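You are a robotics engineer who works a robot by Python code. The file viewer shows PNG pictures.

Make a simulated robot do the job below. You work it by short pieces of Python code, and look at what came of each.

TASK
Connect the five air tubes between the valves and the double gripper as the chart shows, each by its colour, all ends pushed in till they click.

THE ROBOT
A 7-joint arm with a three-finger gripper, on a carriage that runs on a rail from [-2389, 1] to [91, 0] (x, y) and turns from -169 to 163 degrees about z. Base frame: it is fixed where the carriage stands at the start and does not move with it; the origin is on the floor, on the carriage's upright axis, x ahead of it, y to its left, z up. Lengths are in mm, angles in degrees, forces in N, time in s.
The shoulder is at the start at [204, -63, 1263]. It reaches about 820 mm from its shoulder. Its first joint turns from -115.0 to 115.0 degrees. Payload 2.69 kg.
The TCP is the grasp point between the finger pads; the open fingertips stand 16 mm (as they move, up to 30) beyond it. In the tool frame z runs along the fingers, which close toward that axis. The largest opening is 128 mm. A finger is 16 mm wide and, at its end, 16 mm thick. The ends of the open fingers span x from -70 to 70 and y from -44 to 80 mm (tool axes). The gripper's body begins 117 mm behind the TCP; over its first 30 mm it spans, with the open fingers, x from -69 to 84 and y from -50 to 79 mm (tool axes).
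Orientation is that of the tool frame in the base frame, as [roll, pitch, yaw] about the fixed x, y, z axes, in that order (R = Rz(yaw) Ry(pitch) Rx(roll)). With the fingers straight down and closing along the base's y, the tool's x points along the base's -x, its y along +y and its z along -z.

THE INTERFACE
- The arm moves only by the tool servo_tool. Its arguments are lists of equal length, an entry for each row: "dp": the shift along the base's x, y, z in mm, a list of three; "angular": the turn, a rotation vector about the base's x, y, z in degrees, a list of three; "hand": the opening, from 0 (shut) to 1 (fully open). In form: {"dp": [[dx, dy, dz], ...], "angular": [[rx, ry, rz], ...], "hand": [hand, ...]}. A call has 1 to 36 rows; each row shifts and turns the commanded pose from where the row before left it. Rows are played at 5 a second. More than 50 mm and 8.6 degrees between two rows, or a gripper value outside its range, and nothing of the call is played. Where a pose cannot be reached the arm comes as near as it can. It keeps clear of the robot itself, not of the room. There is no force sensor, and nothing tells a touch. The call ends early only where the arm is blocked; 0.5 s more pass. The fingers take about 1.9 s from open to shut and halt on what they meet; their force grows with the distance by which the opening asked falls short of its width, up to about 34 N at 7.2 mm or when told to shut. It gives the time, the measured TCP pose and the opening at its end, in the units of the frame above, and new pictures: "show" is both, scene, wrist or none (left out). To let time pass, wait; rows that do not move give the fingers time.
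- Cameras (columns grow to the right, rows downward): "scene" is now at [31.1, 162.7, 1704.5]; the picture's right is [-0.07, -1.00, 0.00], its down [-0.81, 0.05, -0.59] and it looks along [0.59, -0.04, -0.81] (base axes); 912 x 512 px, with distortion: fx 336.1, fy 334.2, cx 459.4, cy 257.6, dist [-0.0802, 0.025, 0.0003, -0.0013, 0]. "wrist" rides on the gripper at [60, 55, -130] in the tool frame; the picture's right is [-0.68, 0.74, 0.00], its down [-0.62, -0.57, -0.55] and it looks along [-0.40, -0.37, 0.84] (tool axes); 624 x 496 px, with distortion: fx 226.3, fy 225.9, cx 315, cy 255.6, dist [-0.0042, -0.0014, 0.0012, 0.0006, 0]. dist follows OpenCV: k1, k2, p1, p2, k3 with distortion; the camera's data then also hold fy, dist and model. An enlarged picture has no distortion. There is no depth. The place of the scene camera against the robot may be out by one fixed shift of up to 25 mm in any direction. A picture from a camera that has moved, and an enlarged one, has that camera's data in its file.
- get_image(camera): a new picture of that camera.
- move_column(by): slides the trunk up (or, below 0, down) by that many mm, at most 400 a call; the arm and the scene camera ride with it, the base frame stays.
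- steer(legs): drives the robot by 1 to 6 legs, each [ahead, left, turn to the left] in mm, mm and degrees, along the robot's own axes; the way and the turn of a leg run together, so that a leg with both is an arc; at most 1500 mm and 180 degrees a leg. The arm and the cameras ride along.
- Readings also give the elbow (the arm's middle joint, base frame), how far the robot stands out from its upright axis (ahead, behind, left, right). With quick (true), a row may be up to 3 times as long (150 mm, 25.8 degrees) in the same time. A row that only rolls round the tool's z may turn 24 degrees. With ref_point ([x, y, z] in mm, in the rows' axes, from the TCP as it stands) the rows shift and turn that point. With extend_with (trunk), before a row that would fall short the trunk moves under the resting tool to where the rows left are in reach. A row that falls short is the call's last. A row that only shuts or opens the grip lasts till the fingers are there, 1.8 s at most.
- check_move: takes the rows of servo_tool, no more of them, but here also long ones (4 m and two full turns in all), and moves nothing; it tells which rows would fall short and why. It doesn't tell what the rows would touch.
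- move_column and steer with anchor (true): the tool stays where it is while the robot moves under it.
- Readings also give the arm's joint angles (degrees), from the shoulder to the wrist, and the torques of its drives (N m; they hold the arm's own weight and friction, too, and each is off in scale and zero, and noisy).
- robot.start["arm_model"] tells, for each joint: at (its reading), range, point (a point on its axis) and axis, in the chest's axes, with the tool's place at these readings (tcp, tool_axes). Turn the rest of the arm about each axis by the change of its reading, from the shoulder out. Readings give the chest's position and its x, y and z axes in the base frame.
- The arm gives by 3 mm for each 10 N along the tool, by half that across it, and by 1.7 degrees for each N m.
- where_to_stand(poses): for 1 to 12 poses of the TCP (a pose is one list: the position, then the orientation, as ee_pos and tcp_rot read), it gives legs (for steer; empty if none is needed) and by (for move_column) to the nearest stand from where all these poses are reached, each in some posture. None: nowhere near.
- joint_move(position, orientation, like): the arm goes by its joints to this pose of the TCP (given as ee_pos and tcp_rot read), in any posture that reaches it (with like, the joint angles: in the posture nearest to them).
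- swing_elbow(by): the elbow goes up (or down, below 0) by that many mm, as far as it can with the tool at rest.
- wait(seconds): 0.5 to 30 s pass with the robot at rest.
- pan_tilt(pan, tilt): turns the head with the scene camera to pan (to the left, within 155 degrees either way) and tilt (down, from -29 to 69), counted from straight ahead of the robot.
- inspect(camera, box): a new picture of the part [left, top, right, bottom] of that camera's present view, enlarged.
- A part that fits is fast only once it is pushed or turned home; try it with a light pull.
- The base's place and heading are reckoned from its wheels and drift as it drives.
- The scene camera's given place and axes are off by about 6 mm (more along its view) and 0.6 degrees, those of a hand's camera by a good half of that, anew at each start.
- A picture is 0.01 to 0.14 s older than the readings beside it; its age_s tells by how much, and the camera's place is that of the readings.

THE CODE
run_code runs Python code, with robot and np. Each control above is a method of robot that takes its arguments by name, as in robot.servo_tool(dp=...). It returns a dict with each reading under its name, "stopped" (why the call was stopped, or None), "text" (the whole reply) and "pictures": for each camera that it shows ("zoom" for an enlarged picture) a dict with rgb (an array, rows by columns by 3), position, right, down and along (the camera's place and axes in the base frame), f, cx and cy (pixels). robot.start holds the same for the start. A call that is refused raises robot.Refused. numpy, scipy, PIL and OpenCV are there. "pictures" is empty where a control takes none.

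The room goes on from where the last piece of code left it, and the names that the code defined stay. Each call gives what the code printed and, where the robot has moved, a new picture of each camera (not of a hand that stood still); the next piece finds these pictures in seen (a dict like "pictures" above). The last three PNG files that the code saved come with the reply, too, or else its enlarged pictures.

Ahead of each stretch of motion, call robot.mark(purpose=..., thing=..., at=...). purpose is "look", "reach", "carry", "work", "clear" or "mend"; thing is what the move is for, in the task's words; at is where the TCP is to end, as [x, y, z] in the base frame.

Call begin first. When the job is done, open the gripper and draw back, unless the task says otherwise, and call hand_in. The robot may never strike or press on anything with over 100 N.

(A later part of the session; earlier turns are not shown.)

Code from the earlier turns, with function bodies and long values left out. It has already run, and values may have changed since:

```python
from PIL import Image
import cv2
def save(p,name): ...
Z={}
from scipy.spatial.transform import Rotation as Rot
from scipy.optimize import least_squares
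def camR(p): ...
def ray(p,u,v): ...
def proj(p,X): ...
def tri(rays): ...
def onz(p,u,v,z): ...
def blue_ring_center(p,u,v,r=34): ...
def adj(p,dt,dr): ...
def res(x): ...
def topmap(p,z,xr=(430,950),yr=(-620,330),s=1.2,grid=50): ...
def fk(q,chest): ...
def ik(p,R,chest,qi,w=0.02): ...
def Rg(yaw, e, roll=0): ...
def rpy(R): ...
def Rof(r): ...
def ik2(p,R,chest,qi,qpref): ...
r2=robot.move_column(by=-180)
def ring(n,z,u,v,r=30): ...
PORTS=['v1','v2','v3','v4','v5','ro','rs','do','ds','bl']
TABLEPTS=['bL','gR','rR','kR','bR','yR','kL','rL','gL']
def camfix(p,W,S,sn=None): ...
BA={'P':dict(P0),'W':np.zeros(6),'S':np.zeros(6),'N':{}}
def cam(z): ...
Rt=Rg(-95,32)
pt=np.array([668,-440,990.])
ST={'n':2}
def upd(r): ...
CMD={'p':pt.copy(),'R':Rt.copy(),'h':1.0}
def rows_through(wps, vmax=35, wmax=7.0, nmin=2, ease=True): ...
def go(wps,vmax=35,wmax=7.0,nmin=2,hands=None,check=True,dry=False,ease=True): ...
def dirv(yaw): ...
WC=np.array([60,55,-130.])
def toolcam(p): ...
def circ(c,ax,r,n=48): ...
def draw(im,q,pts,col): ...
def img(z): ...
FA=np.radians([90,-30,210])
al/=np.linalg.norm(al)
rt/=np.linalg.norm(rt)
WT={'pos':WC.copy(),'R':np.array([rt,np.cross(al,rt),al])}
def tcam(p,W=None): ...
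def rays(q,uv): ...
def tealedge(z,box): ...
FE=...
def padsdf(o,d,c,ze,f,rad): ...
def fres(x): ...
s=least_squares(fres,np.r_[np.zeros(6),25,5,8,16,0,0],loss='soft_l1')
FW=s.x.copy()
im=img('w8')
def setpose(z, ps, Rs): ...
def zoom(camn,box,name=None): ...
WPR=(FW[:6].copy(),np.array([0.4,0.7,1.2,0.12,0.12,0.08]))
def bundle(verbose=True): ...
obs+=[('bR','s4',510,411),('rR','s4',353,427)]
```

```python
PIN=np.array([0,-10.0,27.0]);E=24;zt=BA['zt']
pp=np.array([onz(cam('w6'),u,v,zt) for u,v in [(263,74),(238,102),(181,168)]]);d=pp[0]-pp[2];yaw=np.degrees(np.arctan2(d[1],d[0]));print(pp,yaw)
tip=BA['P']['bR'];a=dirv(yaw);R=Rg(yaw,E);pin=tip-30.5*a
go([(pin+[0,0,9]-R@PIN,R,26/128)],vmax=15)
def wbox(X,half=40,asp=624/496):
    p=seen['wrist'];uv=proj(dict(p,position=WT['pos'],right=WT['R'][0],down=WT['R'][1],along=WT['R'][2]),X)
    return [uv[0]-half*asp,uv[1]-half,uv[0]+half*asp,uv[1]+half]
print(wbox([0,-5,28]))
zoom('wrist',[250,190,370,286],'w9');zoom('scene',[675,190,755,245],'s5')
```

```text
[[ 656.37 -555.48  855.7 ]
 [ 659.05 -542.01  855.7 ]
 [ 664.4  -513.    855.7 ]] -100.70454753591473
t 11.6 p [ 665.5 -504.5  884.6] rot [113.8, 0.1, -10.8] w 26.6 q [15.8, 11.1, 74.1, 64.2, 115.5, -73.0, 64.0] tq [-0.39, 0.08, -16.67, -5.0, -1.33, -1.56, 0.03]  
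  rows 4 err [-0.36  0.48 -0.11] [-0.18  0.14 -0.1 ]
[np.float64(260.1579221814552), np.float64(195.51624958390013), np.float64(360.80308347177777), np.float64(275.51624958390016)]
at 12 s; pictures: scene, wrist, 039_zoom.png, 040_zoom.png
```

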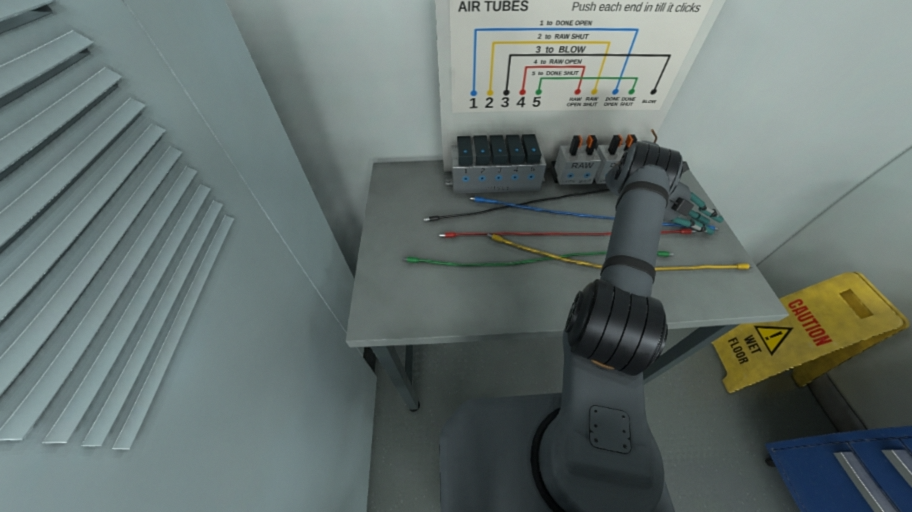

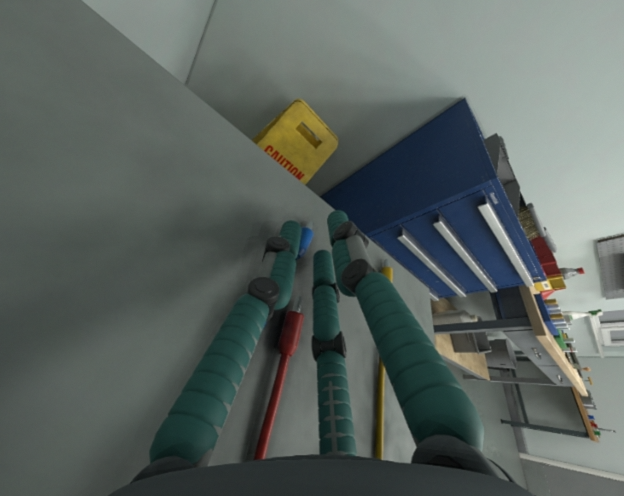

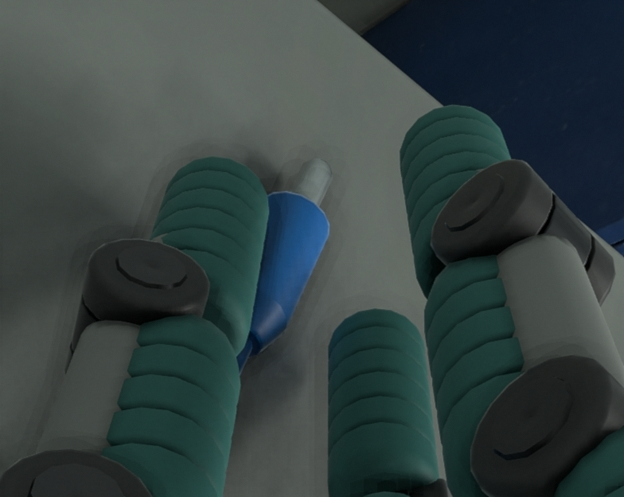

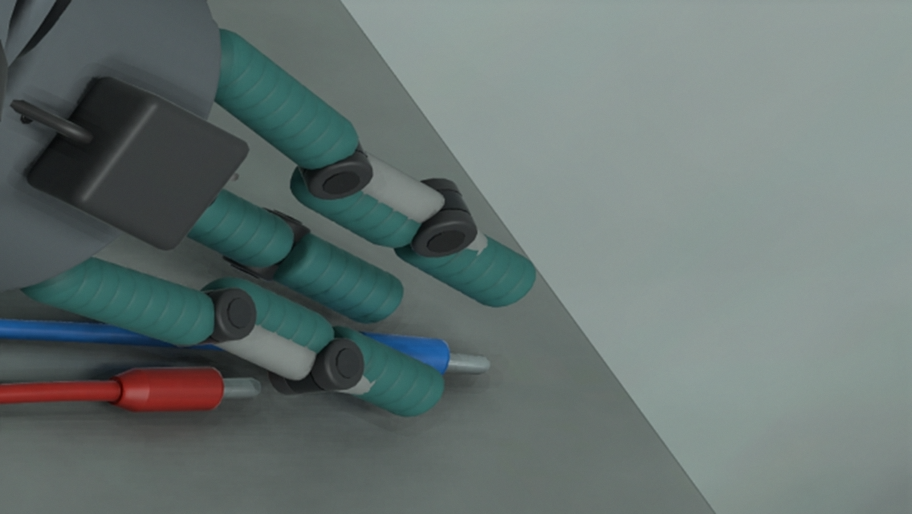

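```python
ZE,FIL,FR=29.6,3.15,7.67
def scene_in_tool(z,pT,RT):
    q=cam(z);q=dict(q);q['position']=RT.T@(np.array(q['position'])-pT)
    q['right'],q['down'],q['along']=camR(q)@RT
    return q
def fit_scene_fingers(z,pT,RT,w,boxes):
    q=scene_in_tool(z,pT,RT);rho=w/2+8
    E_=[(i,tealedge(z,b)) for i,b in boxes]
    def f(x):
        qq=dict(q,position=q['position']+x);r=[x/3]
        for i,uv in E_:
            o,d=rays(qq,uv);r.append(padsdf(o,d,rho*np.array([np.cos(FA[i]),np.sin(FA[i])]),ZE,FIL,FR)/0.3)
        return np.concatenate(r)
    s=least_squares(f,np.zeros(3),loss='soft_l1');print('scene shift',s.x,'cost',s.cost,len(s.fun))
    return dict(q,position=q['position']+s.x)
pT,RT=Z['w9']['tool']
qs_=fit_scene_fingers('s5',pT,RT,26.3,[(0,[490,240,545,315]),(0,[420,270,490,315]),(1,[345,245,410,328]),(2,[385,378,450,425])])
qw=tcam(Z['w9'])
Xt,e_=tri([ray(qs_,490,365),ray(qw,321,161)]);print('tip in tool',Xt,e_,'world',RT@Xt+pT,'cmd frame',CMD['R']@Xt+CMD['p'])
Xs,e_=tri([ray(qs_,447,359),ray(qw,298,218)]);print('sleeve front in tool',Xs,e_,'world',RT@Xs+pT)
def drawplug(im,q,tip,a,col=(255,0,0)):
    for s_,r_ in [(3,3),(14,3),(14,6),(35,6),(42,4)]: draw(im,q,circ(tip-s_*a,a,r_),col)
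    draw(im,q,np.array([tip,tip-42*a]),(255,255,0))
at=RT.T@a
im=img('w9');im2=img('s5');drawplug(im,qw,Xt,at);drawplug(im2,qs_,Xt,at)
Image.fromarray(im).save('a.png');Image.fromarray(im2).save('b.png')
print('pinch pt rel. hand pin (world axes)',RT@(Xt-30.5*at-PIN))
```

```text
scene shift [1.09 1.23 0.43] cost 415.47246549390456 161
tip in tool [ 1.91 -4.67 58.5 ] [0.3837475440797922, 0.38374754407981576] world [ 656.92 -556.09  856.29] cmd frame [ 658.16 -555.99  856.64]
sleeve front in tool [ 1.25 -9.55 45.54] [1.3910466782483517, 1.3910466782484239] world [ 658.85 -542.38  857.05]
pinch pt rel. hand pin (world axes) [ 1.74 -0.81 -7.84]
at 12 s; pictures: a.png, b.png
```

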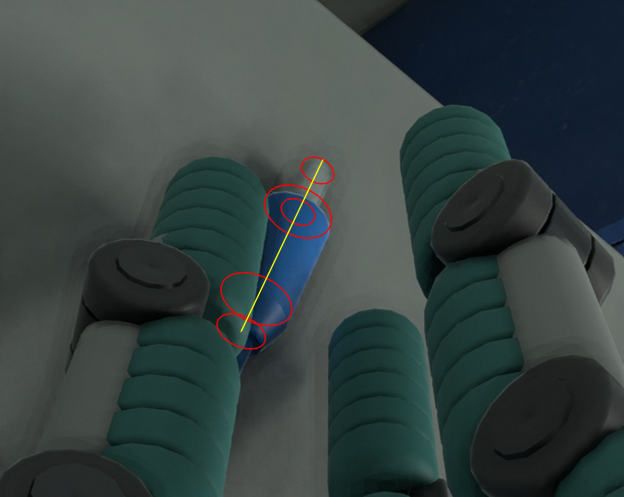

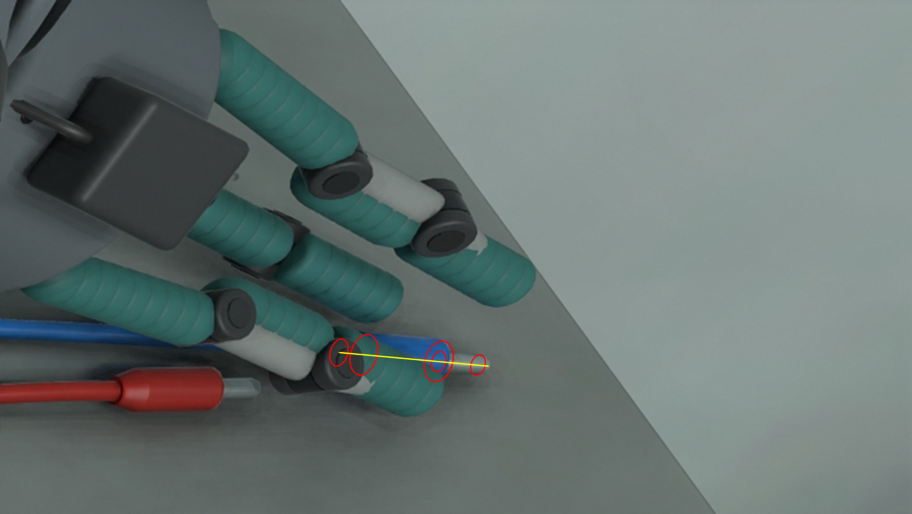

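```python
def play(dp,hand,ang=None,**kw):
    dp=np.array(dp,float);ang=np.zeros_like(dp) if ang is None else np.array(ang,float)
    r=upd(robot.servo_tool(dp=dp.tolist(),angular=ang.tolist(),hand=[float(h) for h in hand],**kw))
    CMD['p']=CMD['p']+dp.sum(0)
    for w in ang: CMD['R']=Rot.from_rotvec(np.radians(w)).as_matrix()@CMD['R']
    CMD['h']=float(hand[-1])
    print('  err',ST['p']-CMD['p'],np.degrees(Rot.from_matrix(ST['R']@CMD['R'].T).as_rotvec()))
    if r['stopped']: print(r['text'])
    return r
play([[1.6,-0.6,-5.8],[0,0,-1.4],[0,0,-0.9],[0,0,0]],[26/128,26/128,12/128,0])
zoom('wrist',[250,190,370,286],'w10');zoom('scene',[675,190,755,245],'s6')
```

```text
t 18.2 p [ 667.9 -504.5  877.5] rot [114.2, 0.0, -10.7] w 15.0 q [16.1, 10.8, 75.6, 62.1, 116.1, -72.9, 63.1] tq [-0.24, 0.15, -16.92, -5.18, -1.33, -1.54, 0.02]  
  err [0.44 1.08 0.89] [ 0.2  -0.04  0.  ]
at 19 s; pictures: scene, wrist, 043_zoom.png, 044_zoom.png
```

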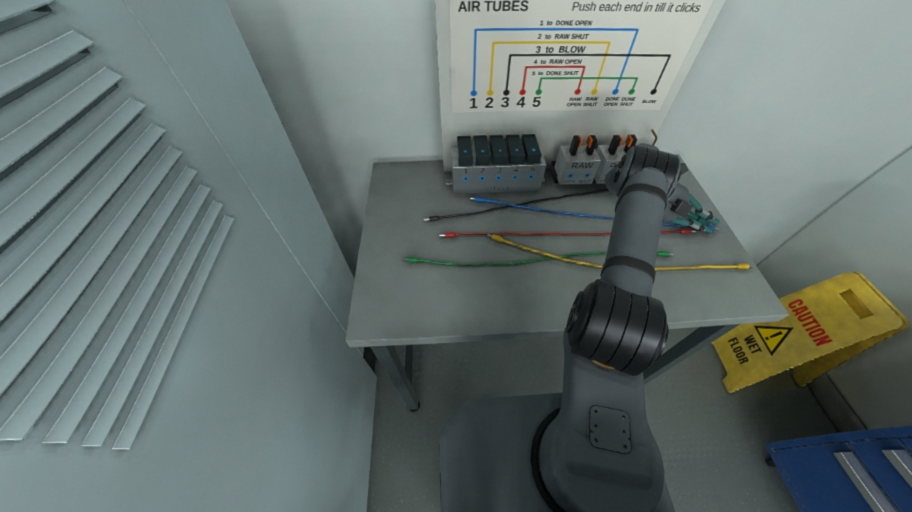

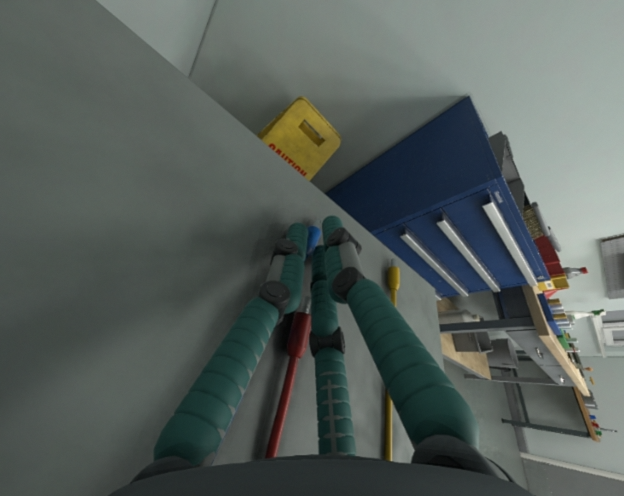

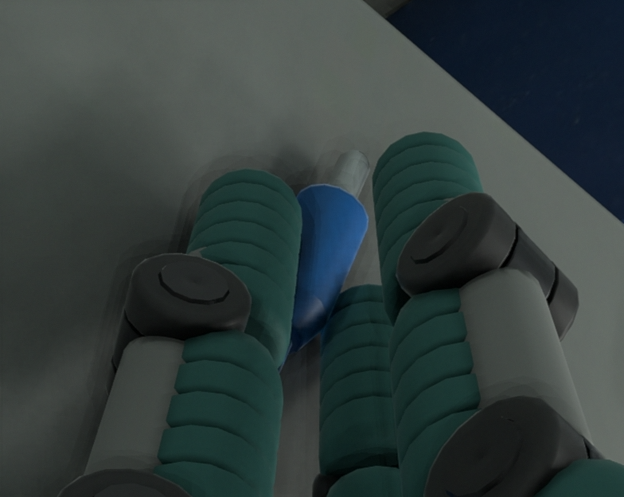

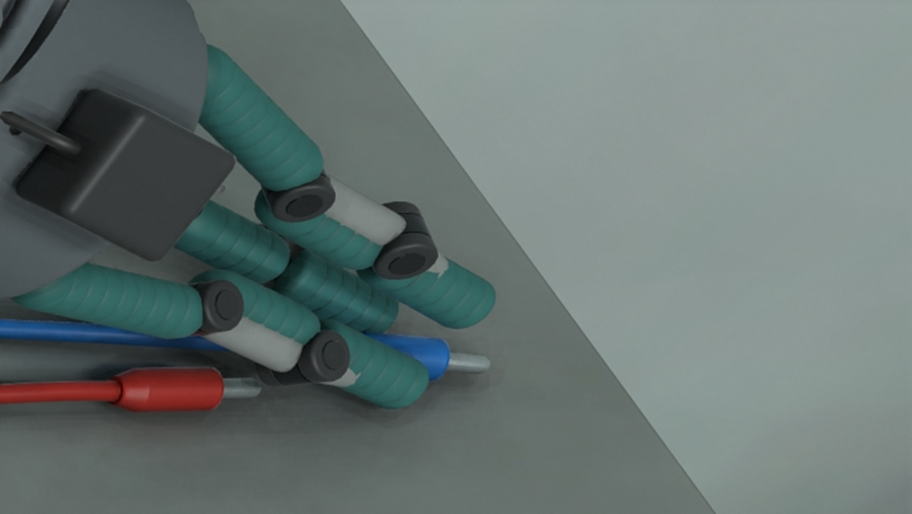

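```python
PD=BA['P']['do']
robot.mark(purpose='carry',thing='blue air tube, right end to DONE OPEN',at=list(PD-np.array([16.5,0,0])-Rg(0,E)@PIN))
def pinpose(pin,yaw,e=None,roll=0,h=0):
    R=Rg(yaw,E if e is None else e,roll);return (np.array(pin,float)-R@PIN,R,h)
go([pinpose(pin+[2,8,35],yaw),pinpose([672,-470,950],-85)],vmax=25)
zoom('wrist',[250,190,370,286],'w11');zoom('scene',[660,160,750,222],'s7')
```

```text
t 21.7 p [ 668.9 -448.8  972.3] rot [114.0, 0.0, 5.0] w 15.0 q [11.2, 14.2, 48.0, 102.1, 93.1, -63.6, 75.3] tq [-0.26, -0.24, -14.23, -4.65, -0.85, -1.55, -0.01]  
  rows 6 err [-1.3   0.68  2.18] [-0.  0. -0.]
at 23 s; pictures: scene, wrist, 047_zoom.png, 048_zoom.png
```

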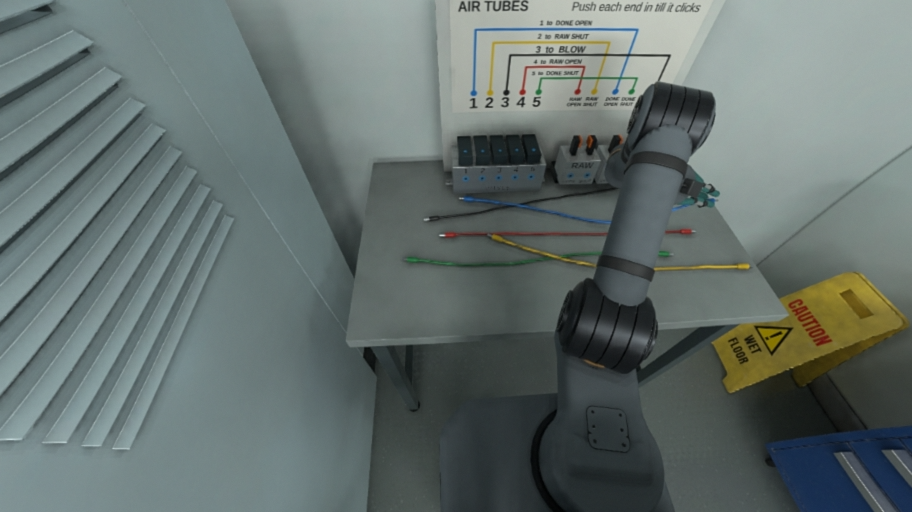

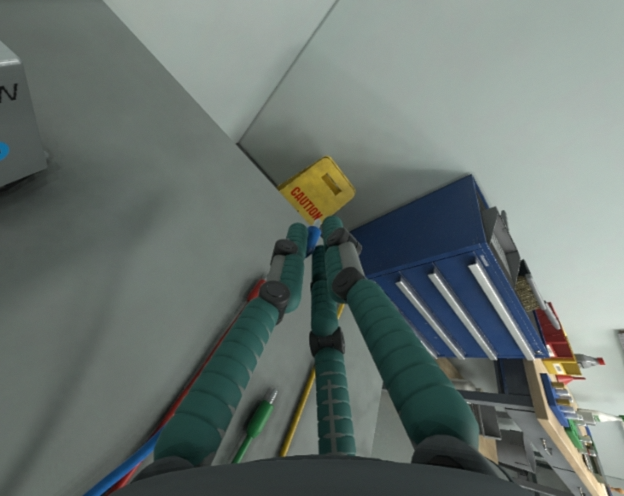

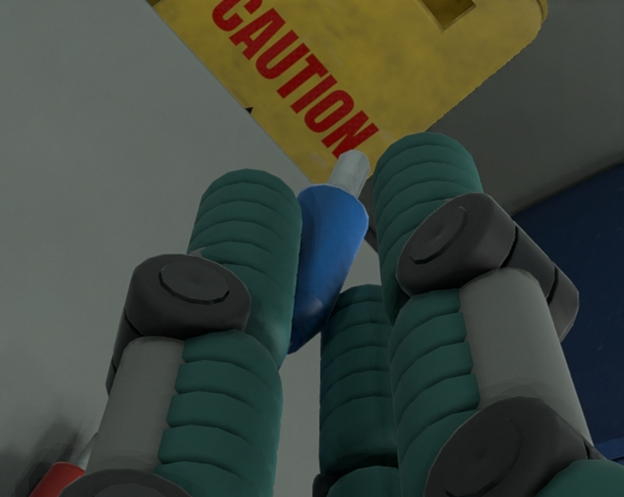

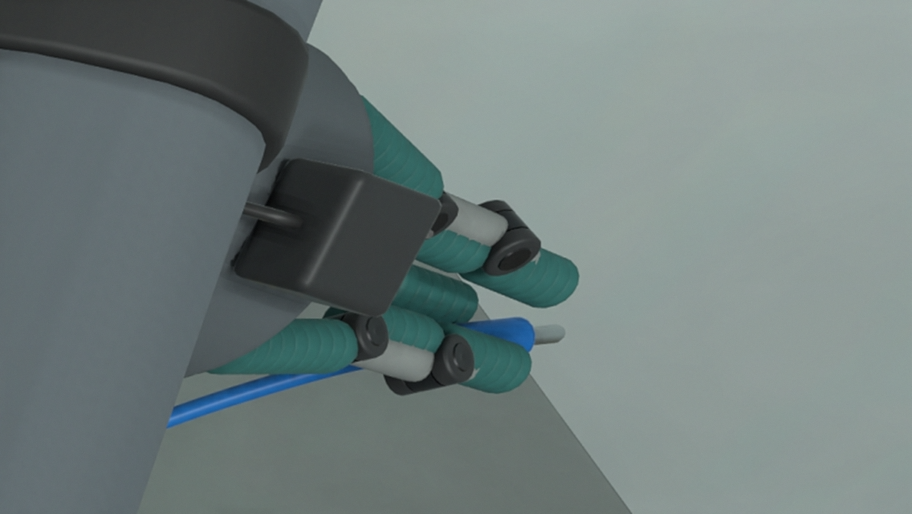

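```python
pT,RT=Z['w11']['tool']
qs_=fit_scene_fingers('s7',pT,RT,15.0,[(0,[545,252,590,315]),(0,[490,280,545,315]),(2,[480,368,540,400])])
qw=tcam(Z['w11'])
Xt,e_=tri([ray(qs_,566,333),ray(qw,358,152)]);print('tip in tool',Xt,e_)
at=np.array([0,np.sin(np.radians(E)),np.cos(np.radians(E))]);print('nominal',PIN+30.5*at)
im=img('w11');im2=img('s7');drawplug(im,qw,Xt,at);drawplug(im2,qs_,Xt,at)
Image.fromarray(im).save('a.png');Image.fromarray(im2).save('b.png')
wp=[pinpose([715,-395,985],-50),pinpose([755,-310,945],-10),pinpose(PD+[-25-30.5,0,1],0)]
go(wp,dry=True)
```

```text
scene shift [0.84 0.53 3.18] cost 10.00220485294153 68
tip in tool [-0.6   2.2  56.36] [0.6138479086159706, 0.6138479086159782]
nominal [ 0.    2.41 54.86]
14 every row is in reach
at 25 s; pictures: scene, wrist, a.png, b.png
```

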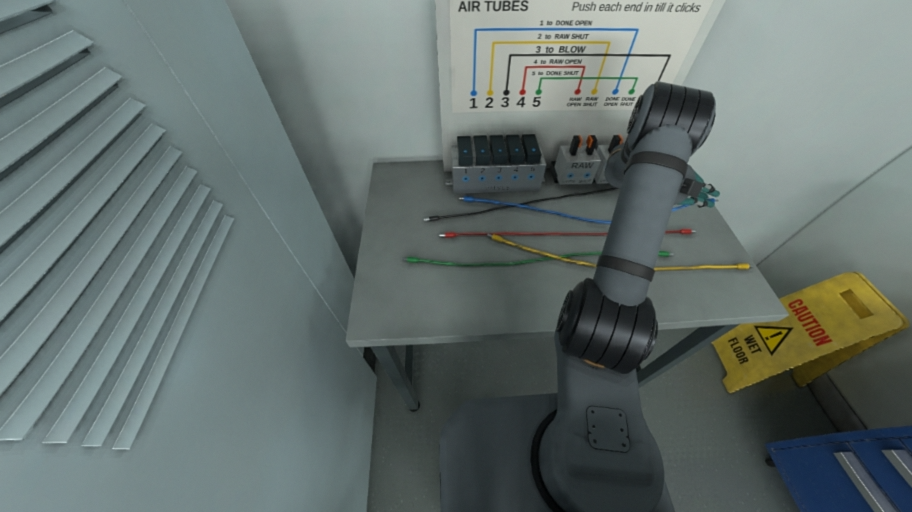

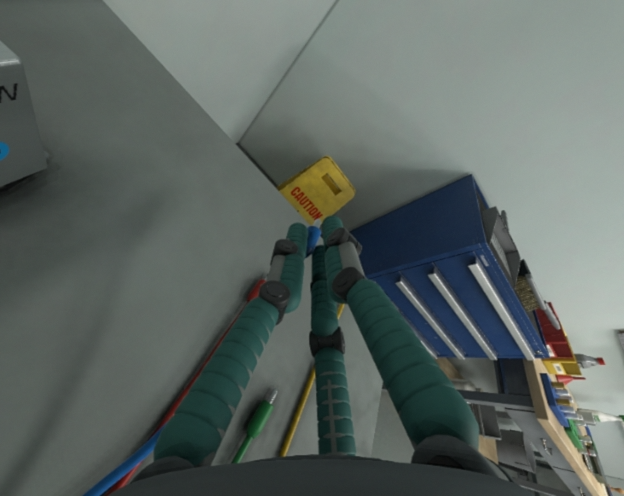

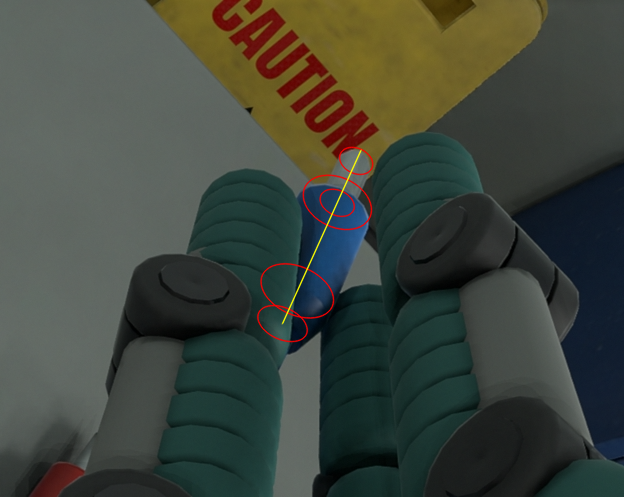

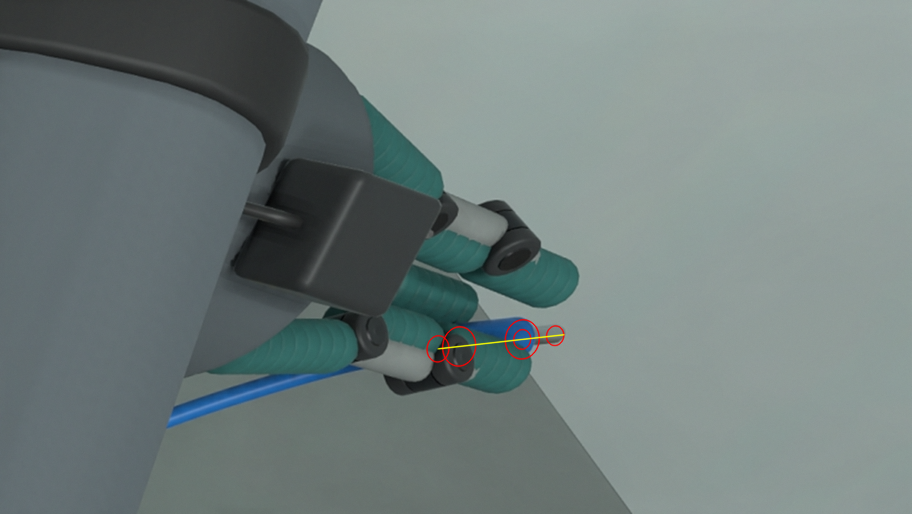

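```python
go(wp)
zoom('wrist',[262,192,366,275],'w12');zoom('wrist',[180,90,460,313],'w13');zoom('scene',[560,140,680,208],'s8')
```

```text
t 30.7 p [ 755.4 -282.1  922.8] rot [114.1, 0.1, 89.9] w 15.0 q [44.6, -9.2, 48.9, 125.4, -16.9, -72.2, 113.7] tq [0.39, 0.22, -12.87, -2.98, -0.03, -1.53, 0.06]  
  rows 14 err [-0.05  0.14 -0.59] [-0.1  0.1 -0.1]
at 33 s; pictures: scene, wrist, 053_zoom.png, 054_zoom.png, 055_zoom.png
```

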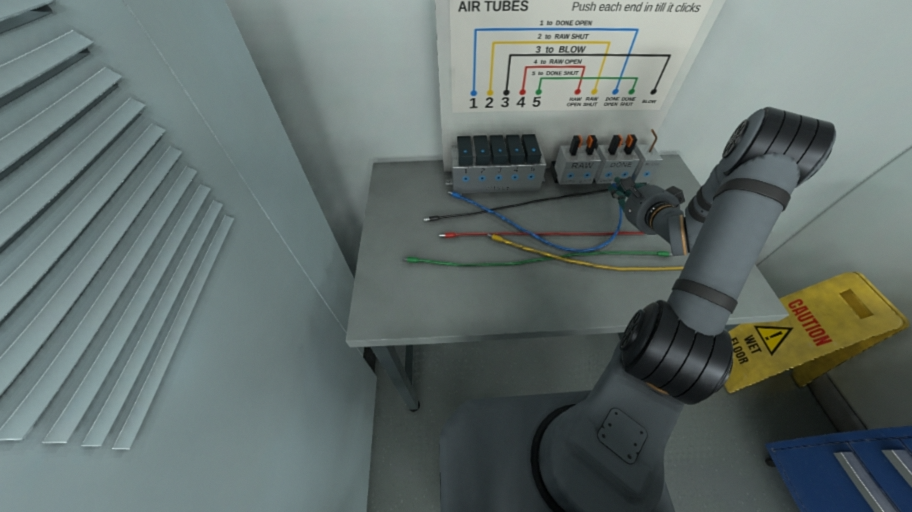

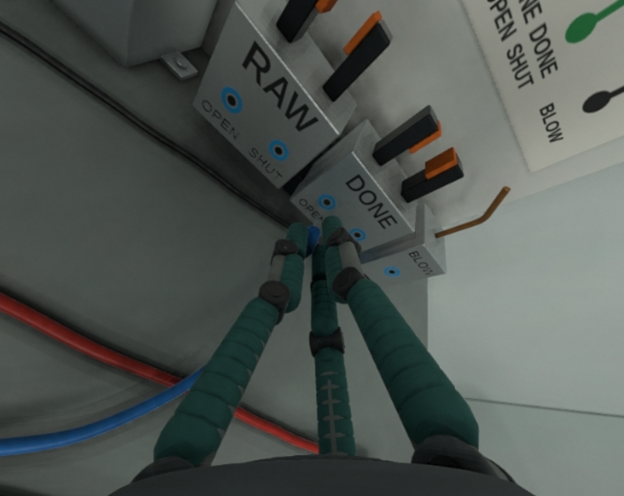

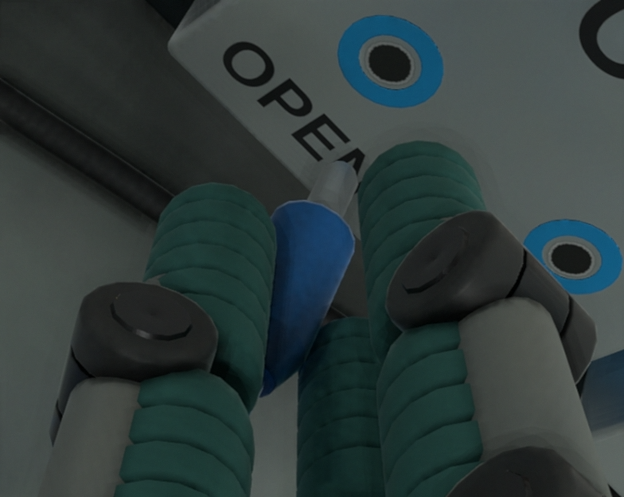

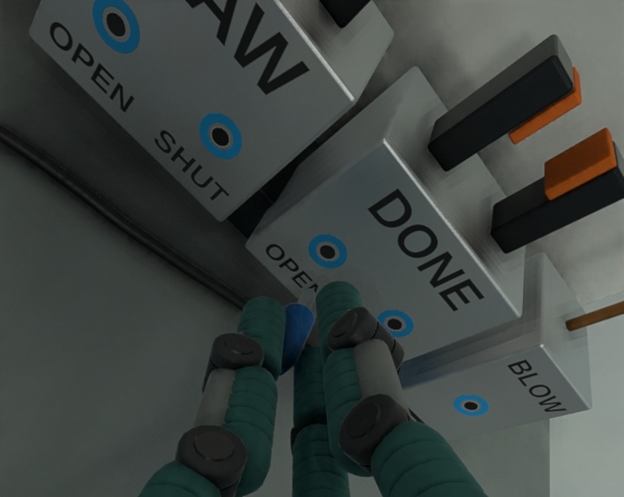

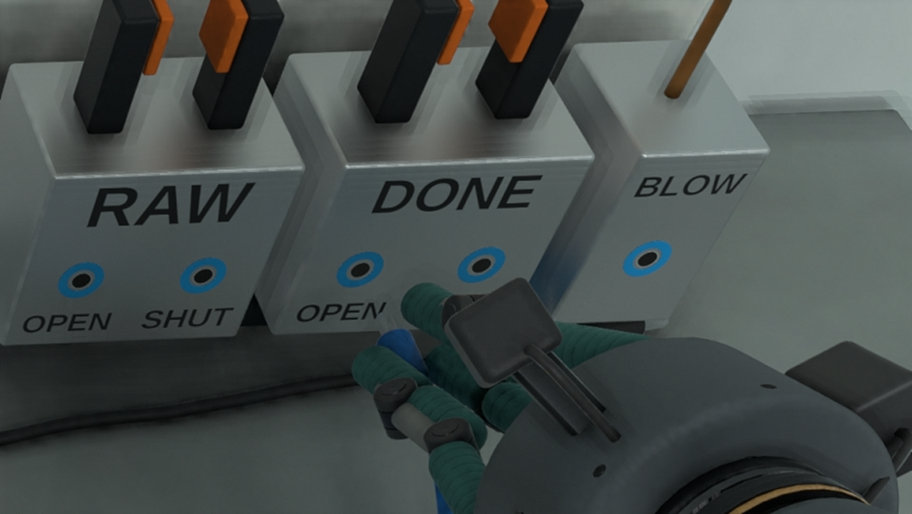

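```python
from scipy.ndimage import map_coordinates
def samp(im,uv): return map_coordinates(im,[uv[...,1],uv[...,0]],order=1,mode='nearest')
def ringfit(z,X0,rad=8.9,search=3.0):
    # centre of a blue ring, from its outer edge, in the picture z; X0 is a guess of the port
    q=cam(z);im=np.asarray(Z[z]['rgb']).astype(float);B=cv2.GaussianBlur((im[...,2]-im[...,0])/(im.sum(2)+40),(0,0),0.7)
    X=np.array(X0,float);H,W=B.shape
    for it in range(4):
        t=np.linspace(0,2*np.pi,72,endpoint=False);D=np.stack([0*t,np.cos(t),np.sin(t)],1)
        rr=rad+np.linspace(-search,search,61)
        uv=proj(q,(X+D[:,None]*rr[None,:,None]).reshape(-1,3)).reshape(72,61,2)
        pr=samp(B,uv);g=pr[:,:-4]-pr[:,4:];k=g.argmax(1);st=g.max(1)
        ok=(st>0.45*np.percentile(st,80))&(uv[...,0].min(1)>1)&(uv[...,0].max(1)<W-2)&(uv[...,1].min(1)>1)&(uv[...,1].max(1)<H-2)
        re=[]
        for i in range(72):
            lo,hi=max(0,k[i]-5),min(g.shape[1],k[i]+6);w=np.maximum(g[i,lo:hi]-0.3*st[i],0);re.append((w*rr[2:-2][lo:hi]).sum()/max(w.sum(),1e-9))
        Pp=(D*np.array(re)[:,None])[ok][:,1:]
        if len(Pp)<20: return None
        s=least_squares(lambda x:np.hypot(*(Pp-x[:2]).T)-x[2],[0,0,rad],loss='cauchy',f_scale=0.12)
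        X=X+[0,s.x[0],s.x[1]];rad=s.x[2];search=max(1.2,search*0.6)
    inl=(np.abs(s.fun)<0.25).sum()
    return proj(q,X),rad,inl
def addrings(z,names,mininl=45):
    for n in names:
        r=ringfit(z,BA['P'][n])
        if r is None: print(n,'none');continue
        print(n,z,r[0],round(r[1],2),r[2],'pred',proj(cam(z),BA['P'][n]))
        if r[2]>=mininl:
            obs[:]=[o for o in obs if not(o[0]==n and o[1]==z)];obs.append((n,z,*r[0]))
def zoomrings(names,tag,half=26):
    base=zoom('wrist',[0,0,624,496],'full');q=cam('full');done=[]
    for n in names:
        c=(BA['P'][n]-q['position'])@np.array(q['along'])
        if c<30: continue
        uv=proj(q,BA['P'][n])
        if not(15<uv[0]<609 and 15<uv[1]<481): continue
        u=np.clip(uv[0],52,572);v=np.clip(uv[1],42,454)
        zoom('wrist',[u-52,v-41,u+52,v+41],tag+n);addrings(tag+n,[n])
zoomrings(['ro','rs','do','ds','bl'],'r8')
for z in ['sv','sv2']: addrings(z,PORTS[:5])
for z in ['sg','sg2','s8']: addrings(z,PORTS[5:])
addrings('w4',['bl']);addrings('w5',['v5']);addrings('w2',['v2','v3','v4']);addrings('w1',['do','ds','bl'])
bundle()
```

```text
ro r8ro [287.04 204.89] 8.84 72 pred [292.35 214.61]
rs r8rs [297.61 216.33] 8.84 72 pred [298.21 221.68]
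do r8do [311.23 226.21] 8.81 72 pred [308.11 228.77]
ds r8ds [319.47 229.13] 8.79 53 pred [314.95 230.49]
bl r8bl [328.31 240.88] 8.79 72 pred [322.55 241.45]
v1 sv [182.42 364.65] 8.75 67 pred [182.39 364.57]
v2 sv [306.82 359.54] 8.73 68 pred [306.75 359.39]
v3 sv [430.81 354.36] 8.71 70 pred [430.84 354.22]
v4 sv [554.71 349.21] 8.73 69 pred [554.66 349.07]
v5 sv [678.17 344.04] 8.75 70 pred [678.19 343.93]
v1 sv2 [195.6  302.52] 8.72 71 pred [195.53 302.5 ]
v2 sv2 [318.24 297.86] 8.7 71 pred [318.1  297.78]
v3 sv2 [440.41 293.12] 8.72 70 pred [440.36 293.08]
v4 sv2 [562.27 288.55] 8.71 67 pred [562.3 288.4]
v5 sv2 [683.86 283.86] 8.69 69 pred [683.92 283.72]
ro sg [131.24 375.9 ] 8.72 71 pred [131.44 375.8 ]
rs sg [255.93 370.76] 8.71 66 pred [256.02 370.63]
do sg [416.47 364.06] 8.73 64 pred [416.66 363.96]
ds sg [540.53 358.88] 8.74 67 pred [540.57 358.82]
bl sg [710.45 351.91] 8.76 64 pred [710.48 351.77]
ro sg2 [165.1  393.24] 8.69 70 pred [165.13 393.18]
rs sg2 [288.18 388.43] 8.72 66 pred [288.11 388.46]
do sg2 [446.58 382.37] 8.69 66 pred [446.63 382.39]
ds sg2 [568.78 377.84] 8.73 63 pred [568.85 377.71]
bl sg2 [736.24 371.35] 8.71 64 pred [736.36 371.29]
ro s8 [ 80.57 279.94] 8.72 67 pred [ 80.13 279.84]
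rs s8 [202.65 275.23] 8.71 69 pred [202.11 275.19]
do s8 [359.57 269.2 ] 8.7 66 pred [359.33 269.2 ]
ds s8 [480.68 264.65] 8.68 64 pred [480.55 264.59]
bl s8 [646.69 258.23] 8.75 64 pred [646.69 258.26]
bl w4 [237.13 278.34] 8.74 72 pred [237.41 278.85]
v5 w5 [570.83 111.33] 8.66 69 pred [571.8  111.49]
v2 w2 [538.69 240.95] 8.7 54 pred [538.81 241.2 ]
v3 w2 [465.78 276.27] 8.61 52 pred [466.19 276.34]
v4 w2 [397.89 309.07] 8.57 51 pred [398.57 309.05]
do w1 [583.81 242.76] 8.54 56 pred [584.01 242.9 ]
ds w1 [524.45 271.38] 8.55 56 pred [524.68 271.61]
bl w1 [448.41 308.23] 8.55 50 pred [448.59 308.43]
cost 8.3 n 147 W [-1.25 -2.21 -4.32 -0.16 -0.16  0.22] +- [0.37 0.57 1.02 0.08 0.07 0.07] 
S [  6.61   8.33 -13.09   0.03  -0.55  -0.39] zt 857.0 +- 1.2
bL [801.77 107.44 857.01] [1.74 1.6  1.26]
bR [ 656.12 -554.24  856.96] [0.85 1.21 1.21]
bl [ 829.8  -395.68  903.78] [1.15 0.89 1.14]
do [ 829.9  -281.91  903.79] [1.16 0.78 1.14]
ds [ 829.86 -329.82  903.78] [1.15 0.81 1.14]
gL [603.63 286.39 857.02] [1.83 2.28 1.27]
gR [ 580.1  -387.86  857.  ] [0.79 0.79 1.21]
kL [729.56 234.86 857.02] [1.85 2.09 1.27]
kR [ 844.3  -431.59  857.14] [1.64 1.15 1.25]
l3 [854.3   28.41 975.74] [2.12 1.36 1.43]
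l4 [854.06 -16.19 975.74] [2.09 1.26 1.43]
l5 [854.07 -61.18 975.74] [2.05 1.17 1.43]
noz [ 863.67 -370.86 1023.96] [2.92 1.84 2.02]
rL [672.16 194.69 857.02] [1.71 1.97 1.27]
rR [ 651.27 -482.78  856.96] [0.79 0.95 1.2 ]
ro [ 829.99 -172.08  903.79] [1.22 0.88 1.14]
rs [ 829.95 -220.    903.79] [1.19 0.82 1.14]
v1 [829.41 118.47 904.61] [1.81 1.56 1.37]
v2 [829.37  73.59 904.61] [1.75 1.41 1.37]
v3 [829.33  28.72 904.6 ] [1.69 1.27 1.37]
v4 [829.3  -16.16 904.6 ] [1.65 1.14 1.37]
v5 [829.26 -61.03 904.6 ] [1.6  1.03 1.37]
yL [667.76  73.09 857.86] [2.09 1.55 2.22]
yR [ 533.02 -579.54  857.07] [0.84 1.32 1.21]
s0 [ 0.13 -0.18 -0.37  0.01 -0.    0.01]
s1 [-0.05 -0.12 -0.22 -0.01  0.02  0.  ]
s2 [-0.01  0.06  0.15  0.01 -0.01 -0.01]
s3 [ 0.08 -0.1  -0.09 -0.    0.    0.  ]
s4 [ 0.09  0.07  0.01  0.   -0.01  0.01]
s8 [-0.11  0.18  0.18 -0.   -0.01 -0.  ]
w0 [-0.09 -0.21  0.28 -0.04 -0.01 -0.  ]
w2 [-0.05  0.04  0.28 -0.03 -0.01  0.03]
w3 [-0.13  0.02  0.01  0.    0.01 -0.  ]
w8 [ 0.18 -0.05 -0.29  0.03  0.01 -0.03]
at 37 s; pictures: 060_zoom.png, 061_zoom.png, 062_zoom.png
```

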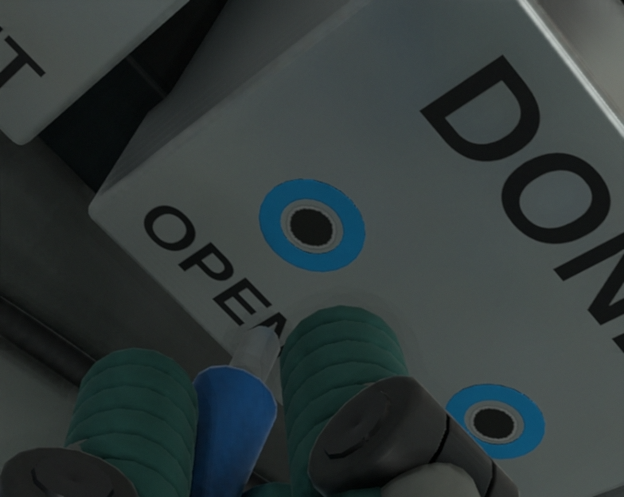

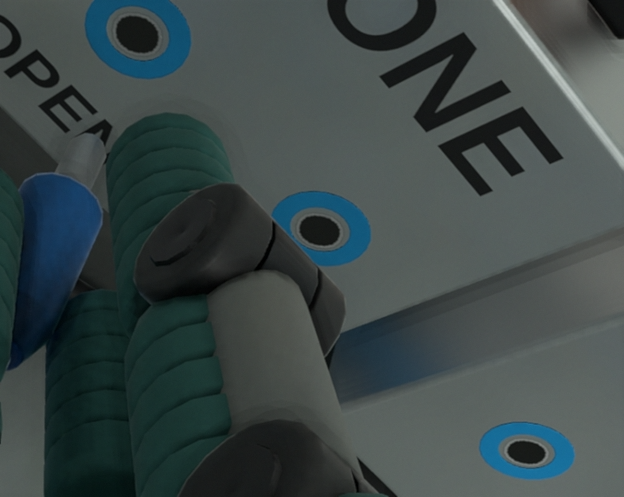

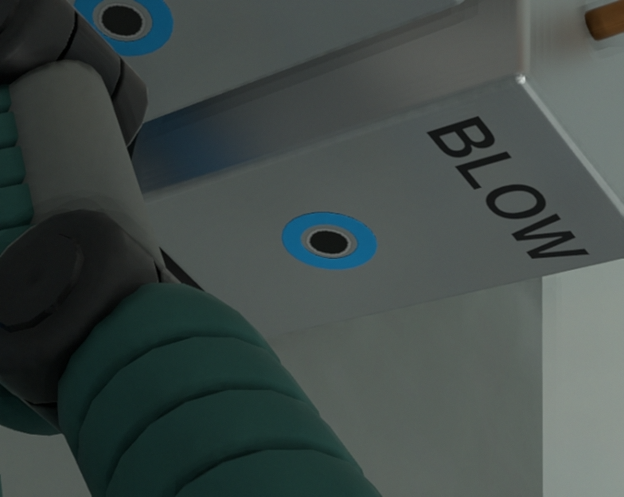

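```python
from scipy.spatial import ConvexHull
SLV=[(14,6),(35,6),(42,3.9)];TIP=[(0,1.8),(3.5,3),(20,3)]
def hull(q,tip,a,prof):
    uv=proj(q,np.concatenate([circ(tip-s_*a,a,r_,72) for s_,r_ in prof]));return uv[ConvexHull(uv).vertices]
def hulldist(Hh,pts):
    A=Hh;B=np.roll(Hh,-1,0);e=B-A;n=np.stack([e[:,1],-e[:,0]],1);n/=np.linalg.norm(n,axis=1)[:,None]+1e-12
    return ((pts[:,None]-A[None])*n[None]).sum(2).max(1)
def hullpts(Hh,step=4):
    c=np.vstack([Hh,Hh[:1]]);L=np.r_[0,np.cumsum(np.linalg.norm(np.diff(c,axis=0),axis=1))];t=np.arange(0,L[-1],step)
    f=lambda t:np.stack([np.interp(t%L[-1],L,c[:,0]),np.interp(t%L[-1],L,c[:,1])],1)
    P=f(t);e=f(t+1)-f(t-1);n=np.stack([e[:,1],-e[:,0]],1);return P,n/np.linalg.norm(n,axis=1)[:,None]
def plugax(x):
    pit,yw=np.radians(x[3]),np.radians(x[4]);return np.array([np.sin(yw),np.cos(yw)*np.sin(pit),np.cos(yw)*np.cos(pit)])
def fingermask(q,uv,w,margin=0.5):
    o,d=rays(q,uv);rho=w/2+8
    return [padsdf(o,d,rho*np.array([np.cos(FA[i]),np.sin(FA[i])]),ZE,FIL,FR)<margin for i in range(3)]
def edges_along(im,P,n,search):
    t=np.arange(-search,search+.01,0.5);uv=P[:,None]+n[:,None]*t[None,:,None]
    pr=np.stack([samp(im[...,c],uv) for c in range(3)],2);g=np.linalg.norm(pr[:,4:]-pr[:,:-4],axis=2)
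    g2=g*np.exp(-0.5*(t[2:-2]/(search*0.9))**2);k=g2.argmax(1)
    return P+n*t[2:-2][k][:,None],g[np.arange(len(P)),k]
def fitplug(z,x0,w=15,searches=(14,8,5,3),xpin=0.0,show='a.png',usetip=True,sig=(0.15,1.5,5)):
    q=tcam(Z[z]);im=cv2.GaussianBlur(np.sqrt(np.asarray(Z[z]['rgb']).astype(float)),(0,0),1.0);x=np.array(x0,float)
    for se in searches:
        a=plugax(x);Hs=hull(q,x[:3],a,SLV);Ht=hull(q,x[:3],a,TIP);EP=[]
        for kind,Hh in (('s',Hs),('t',Ht)):
            P,n=hullpts(Hh,3);m=fingermask(q,P,w,0.6);keep=~(m[0]|m[1])
            if kind=='t': keep&=hulldist(Hs,P)>5
            else: keep&=(P[:,1]<proj(q,x[:3]-40*a)[1]+12)
            P,n=P[keep],n[keep]
            if len(P)==0 or (kind=='t' and not usetip): continue
            Q,g=edges_along(im,P,n,se);ok=g>0.12;EP.append((kind,Q[ok]))
        def f(x):
            a=plugax(x);r=[hulldist(hull(q,x[:3],a,SLV if k=='s' else TIP),Q)/(1.5 if k=='s' else 2.0) for k,Q in EP]
            tpin=(x[2]-26.5)/a[2];pin=x[:3]-tpin*a
            return np.concatenate(r+[[(pin[0]-xpin)/sig[0],x[4]/sig[1],(x[3]-E)/sig[2]]])
        s=least_squares(f,x,loss='soft_l1',diff_step=None,x_scale=[1,1,1,2,2]);x=s.x
    a=plugax(x);sd=np.sqrt(np.diag(np.linalg.inv(s.jac.T@s.jac)))
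    tp=(x[2]-26.5)/a[2];print('plug tip',x[:3],'pitch,yaw',x[3:],'sd',sd,'pin',x[:3]-tp*a,'len',round(tp,1),'cost',round(s.cost,1),len(s.fun))
    if show:
        o=img(z);o=np.clip(o*1.6,0,255).astype(np.uint8)
        for prof in (SLV,TIP):
            Hh=hull(q,x[:3],a,prof);cv2.polylines(o,[np.round(Hh*16).astype(np.int32)],True,(255,0,0),1,cv2.LINE_AA,4)
        for k,Q in EP:
            for u,v in Q: o[int(round(np.clip(v,0,o.shape[0]-1))),int(round(np.clip(u,0,o.shape[1]-1)))]=[255,255,0]
        c=proj(q,x[:3]-18*a).astype(int);u0,v0=max(0,c[0]-150),max(0,c[1]-130)
        Image.fromarray(cv2.resize(o[v0:v0+300,u0:u0+300],None,fx=2.5,fy=2.5,interpolation=cv2.INTER_CUBIC)).save(show)
    return x
xp=fitplug('w12',[0,1.5,55,24,0])
xp2=fitplug('w11',[0,1.5,55,24,0],show='b.png')
xp3=fitplug('w10',[0,1.5,55,24,0],show='c.png')
```

```text
plug tip [-0.01  2.67 50.55] pitch,yaw [25.19 -0.08] sd [0.16 0.17 0.39 0.42 0.23] pin [ 0.03 -8.64 26.5 ] len 26.6 cost 15.1 125
plug tip [ 0.35  2.55 50.9 ] pitch,yaw [25.36  0.74] sd [0.17 0.21 0.39 0.56 0.3 ] pin [ 0.   -9.01 26.5 ] len 27.0 cost 10.9 111
plug tip [-0.38  2.76 50.46] pitch,yaw [26.01 -0.84] sd [0.18 0.28 0.43 0.77 0.31] pin [ 0.01 -8.93 26.5 ] len 26.7 cost 15.1 101
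at 37 s; pictures: a.png, b.png, c.png
```

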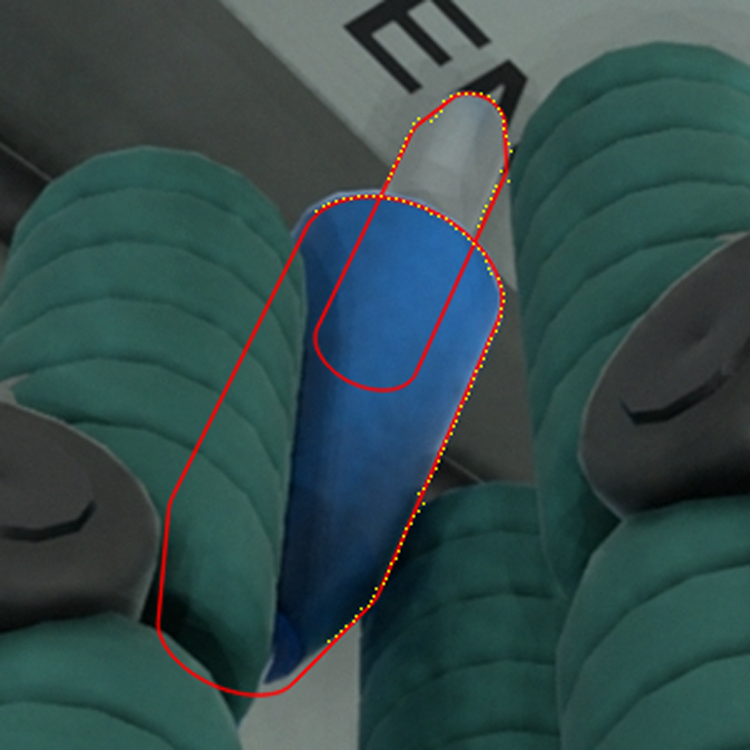

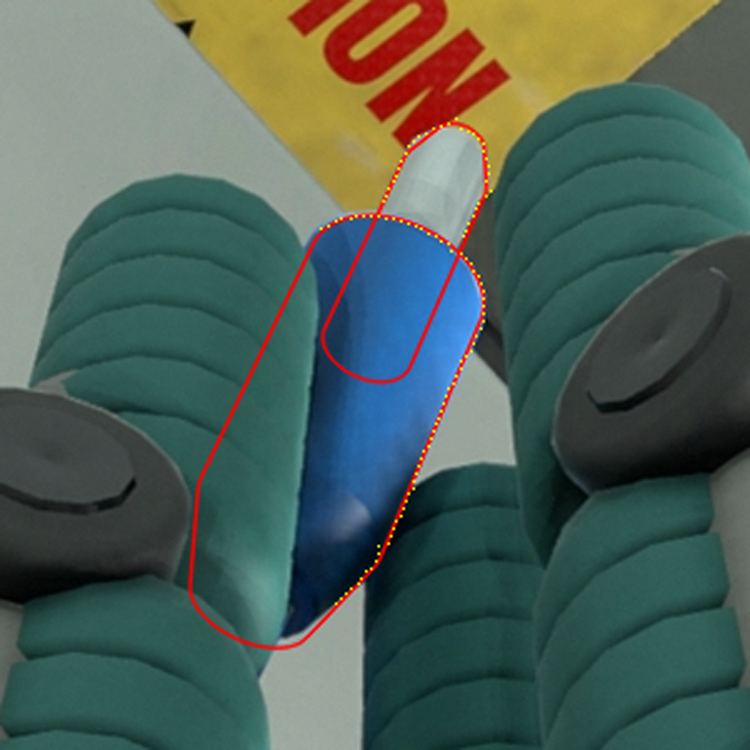

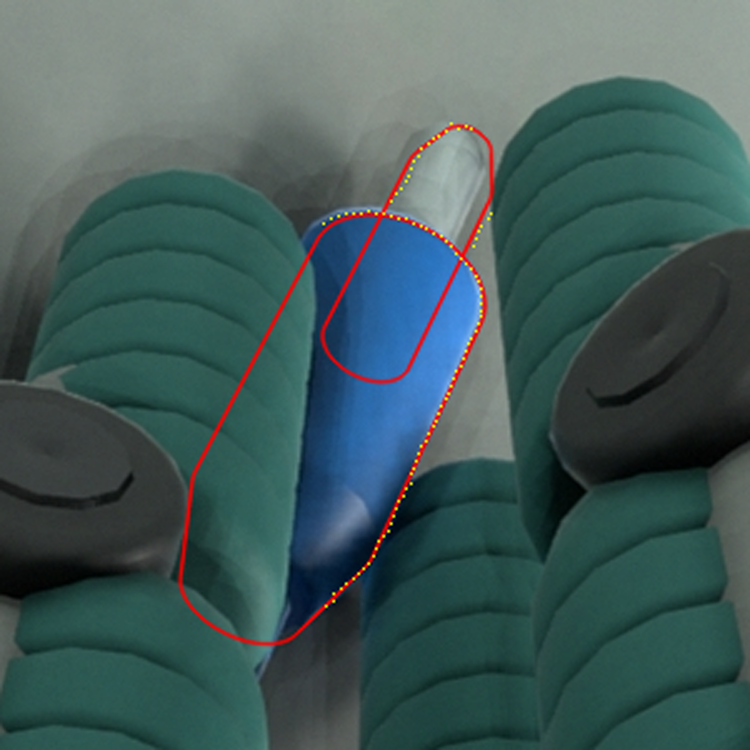

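```python
def fitze(z,w,boxes):
    q=tcam(Z[z]);E_=[(i,tealedge(z,b)) for i,b in boxes]
    def f(x):
        r=[]
        for i,uv in E_:
            o,d=rays(q,uv);r.append(padsdf(o,d,(x[1])*np.array([np.cos(FA[i]),np.sin(FA[i])])+x[2:4],x[0],FIL,FR)/0.3)
        return np.concatenate(r+[x[2:4]/0.3])
    s=least_squares(f,[28,w/2+8,0,0],loss='soft_l1');print(z,'ze,rho,dx,dy',s.x,s.cost,len(s.fun));return s.x
fitze('w10',15,[(0,[368,125,490,180]),(0,[368,180,395,270]),(1,[190,160,285,235]),(2,[340,280,378,300]),(2,[315,352,328,450])])
fitze('w9',26.4,[(0,[395,98,515,155]),(0,[395,155,420,240]),(1,[150,150,262,215]),(2,[322,305,422,450])])
fitze('w8',34,[(0,[385,55,480,98]),(0,[385,98,412,170]),(1,[165,105,250,168]),(2,[320,240,420,360])])
```

```text
w10 ze,rho,dx,dy [26.58 15.58 -0.08 -0.35] 42.600094454279606 174
w9 ze,rho,dx,dy [27.27 20.84 -0.03 -0.14] 106.05802705020261 204
w8 ze,rho,dx,dy [28.78 24.9  -0.35 -0.56] 60.650902781936196 184
at 37 s; pictures: none, as the robot has not moved
```

```python
ZE=27.2
pT,RT=Z['w11']['tool']
q7=fit_scene_fingers('s7',pT,RT,15.0,[(0,[545,252,590,315]),(0,[490,280,545,315]),(2,[480,368,540,400])])
pT,RT=Z['w10']['tool']
q6=fit_scene_fingers('s6',pT,RT,15.0,[(0,[455,262,505,335]),(0,[405,300,455,335]),(2,[372,380,435,415])])
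def ovl(z,q,x,name,c=None,sc=3):
    o=np.clip(img(z)*1.5,0,255).astype(np.uint8);a=plugax(x);c=proj(q,x[:3]-20*a).astype(int);u0,v0=max(0,c[0]-140),max(0,c[1]-90)
    o=np.ascontiguousarray(cv2.resize(o[v0:v0+180,u0:u0+280],None,fx=sc,fy=sc,interpolation=cv2.INTER_CUBIC))
    for prof in (SLV,TIP):
        Hh=(hull(q,x[:3],a,prof)-[u0,v0]+0.5)*sc-0.5;cv2.polylines(o,[np.round(Hh*16).astype(np.int32)],True,(255,0,0),1,cv2.LINE_AA,4)
    for i in range(3):
        cc=15.5*np.array([np.cos(FA[i]),np.sin(FA[i]),0])
        Hh=(hull(q,cc+[0,0,ZE],np.array([0,0,1.]),[(0,4.5),(0.4,6.1),(1.5,7.2),(3.15,7.67),(25,7.67)])-[u0,v0]+0.5)*sc-0.5;cv2.polylines(o,[np.round(Hh*16).astype(np.int32)],True,(255,255,0),1,cv2.LINE_AA,4)
    Image.fromarray(o).save(name)
ovl('s7',q7,xp2,'a.png');ovl('s6',q6,xp3,'b.png')
pT,RT=Z['w12']['tool']
q8=fit_scene_fingers('s8',pT,RT,15.0,[(0,[395,275,445,325]),(1,[345,340,378,395])]);ovl('s8',q8,xp,'c.png')
```

```text
scene shift [0.63 0.45 0.72] cost 8.830083168314808 68
scene shift [ 4.17 -1.18  2.43] cost 40.0880187748239 81
scene shift [-0.6   0.65  0.86] cost 205.99589178039852 64
at 37 s; pictures: a.png, b.png, c.png
```

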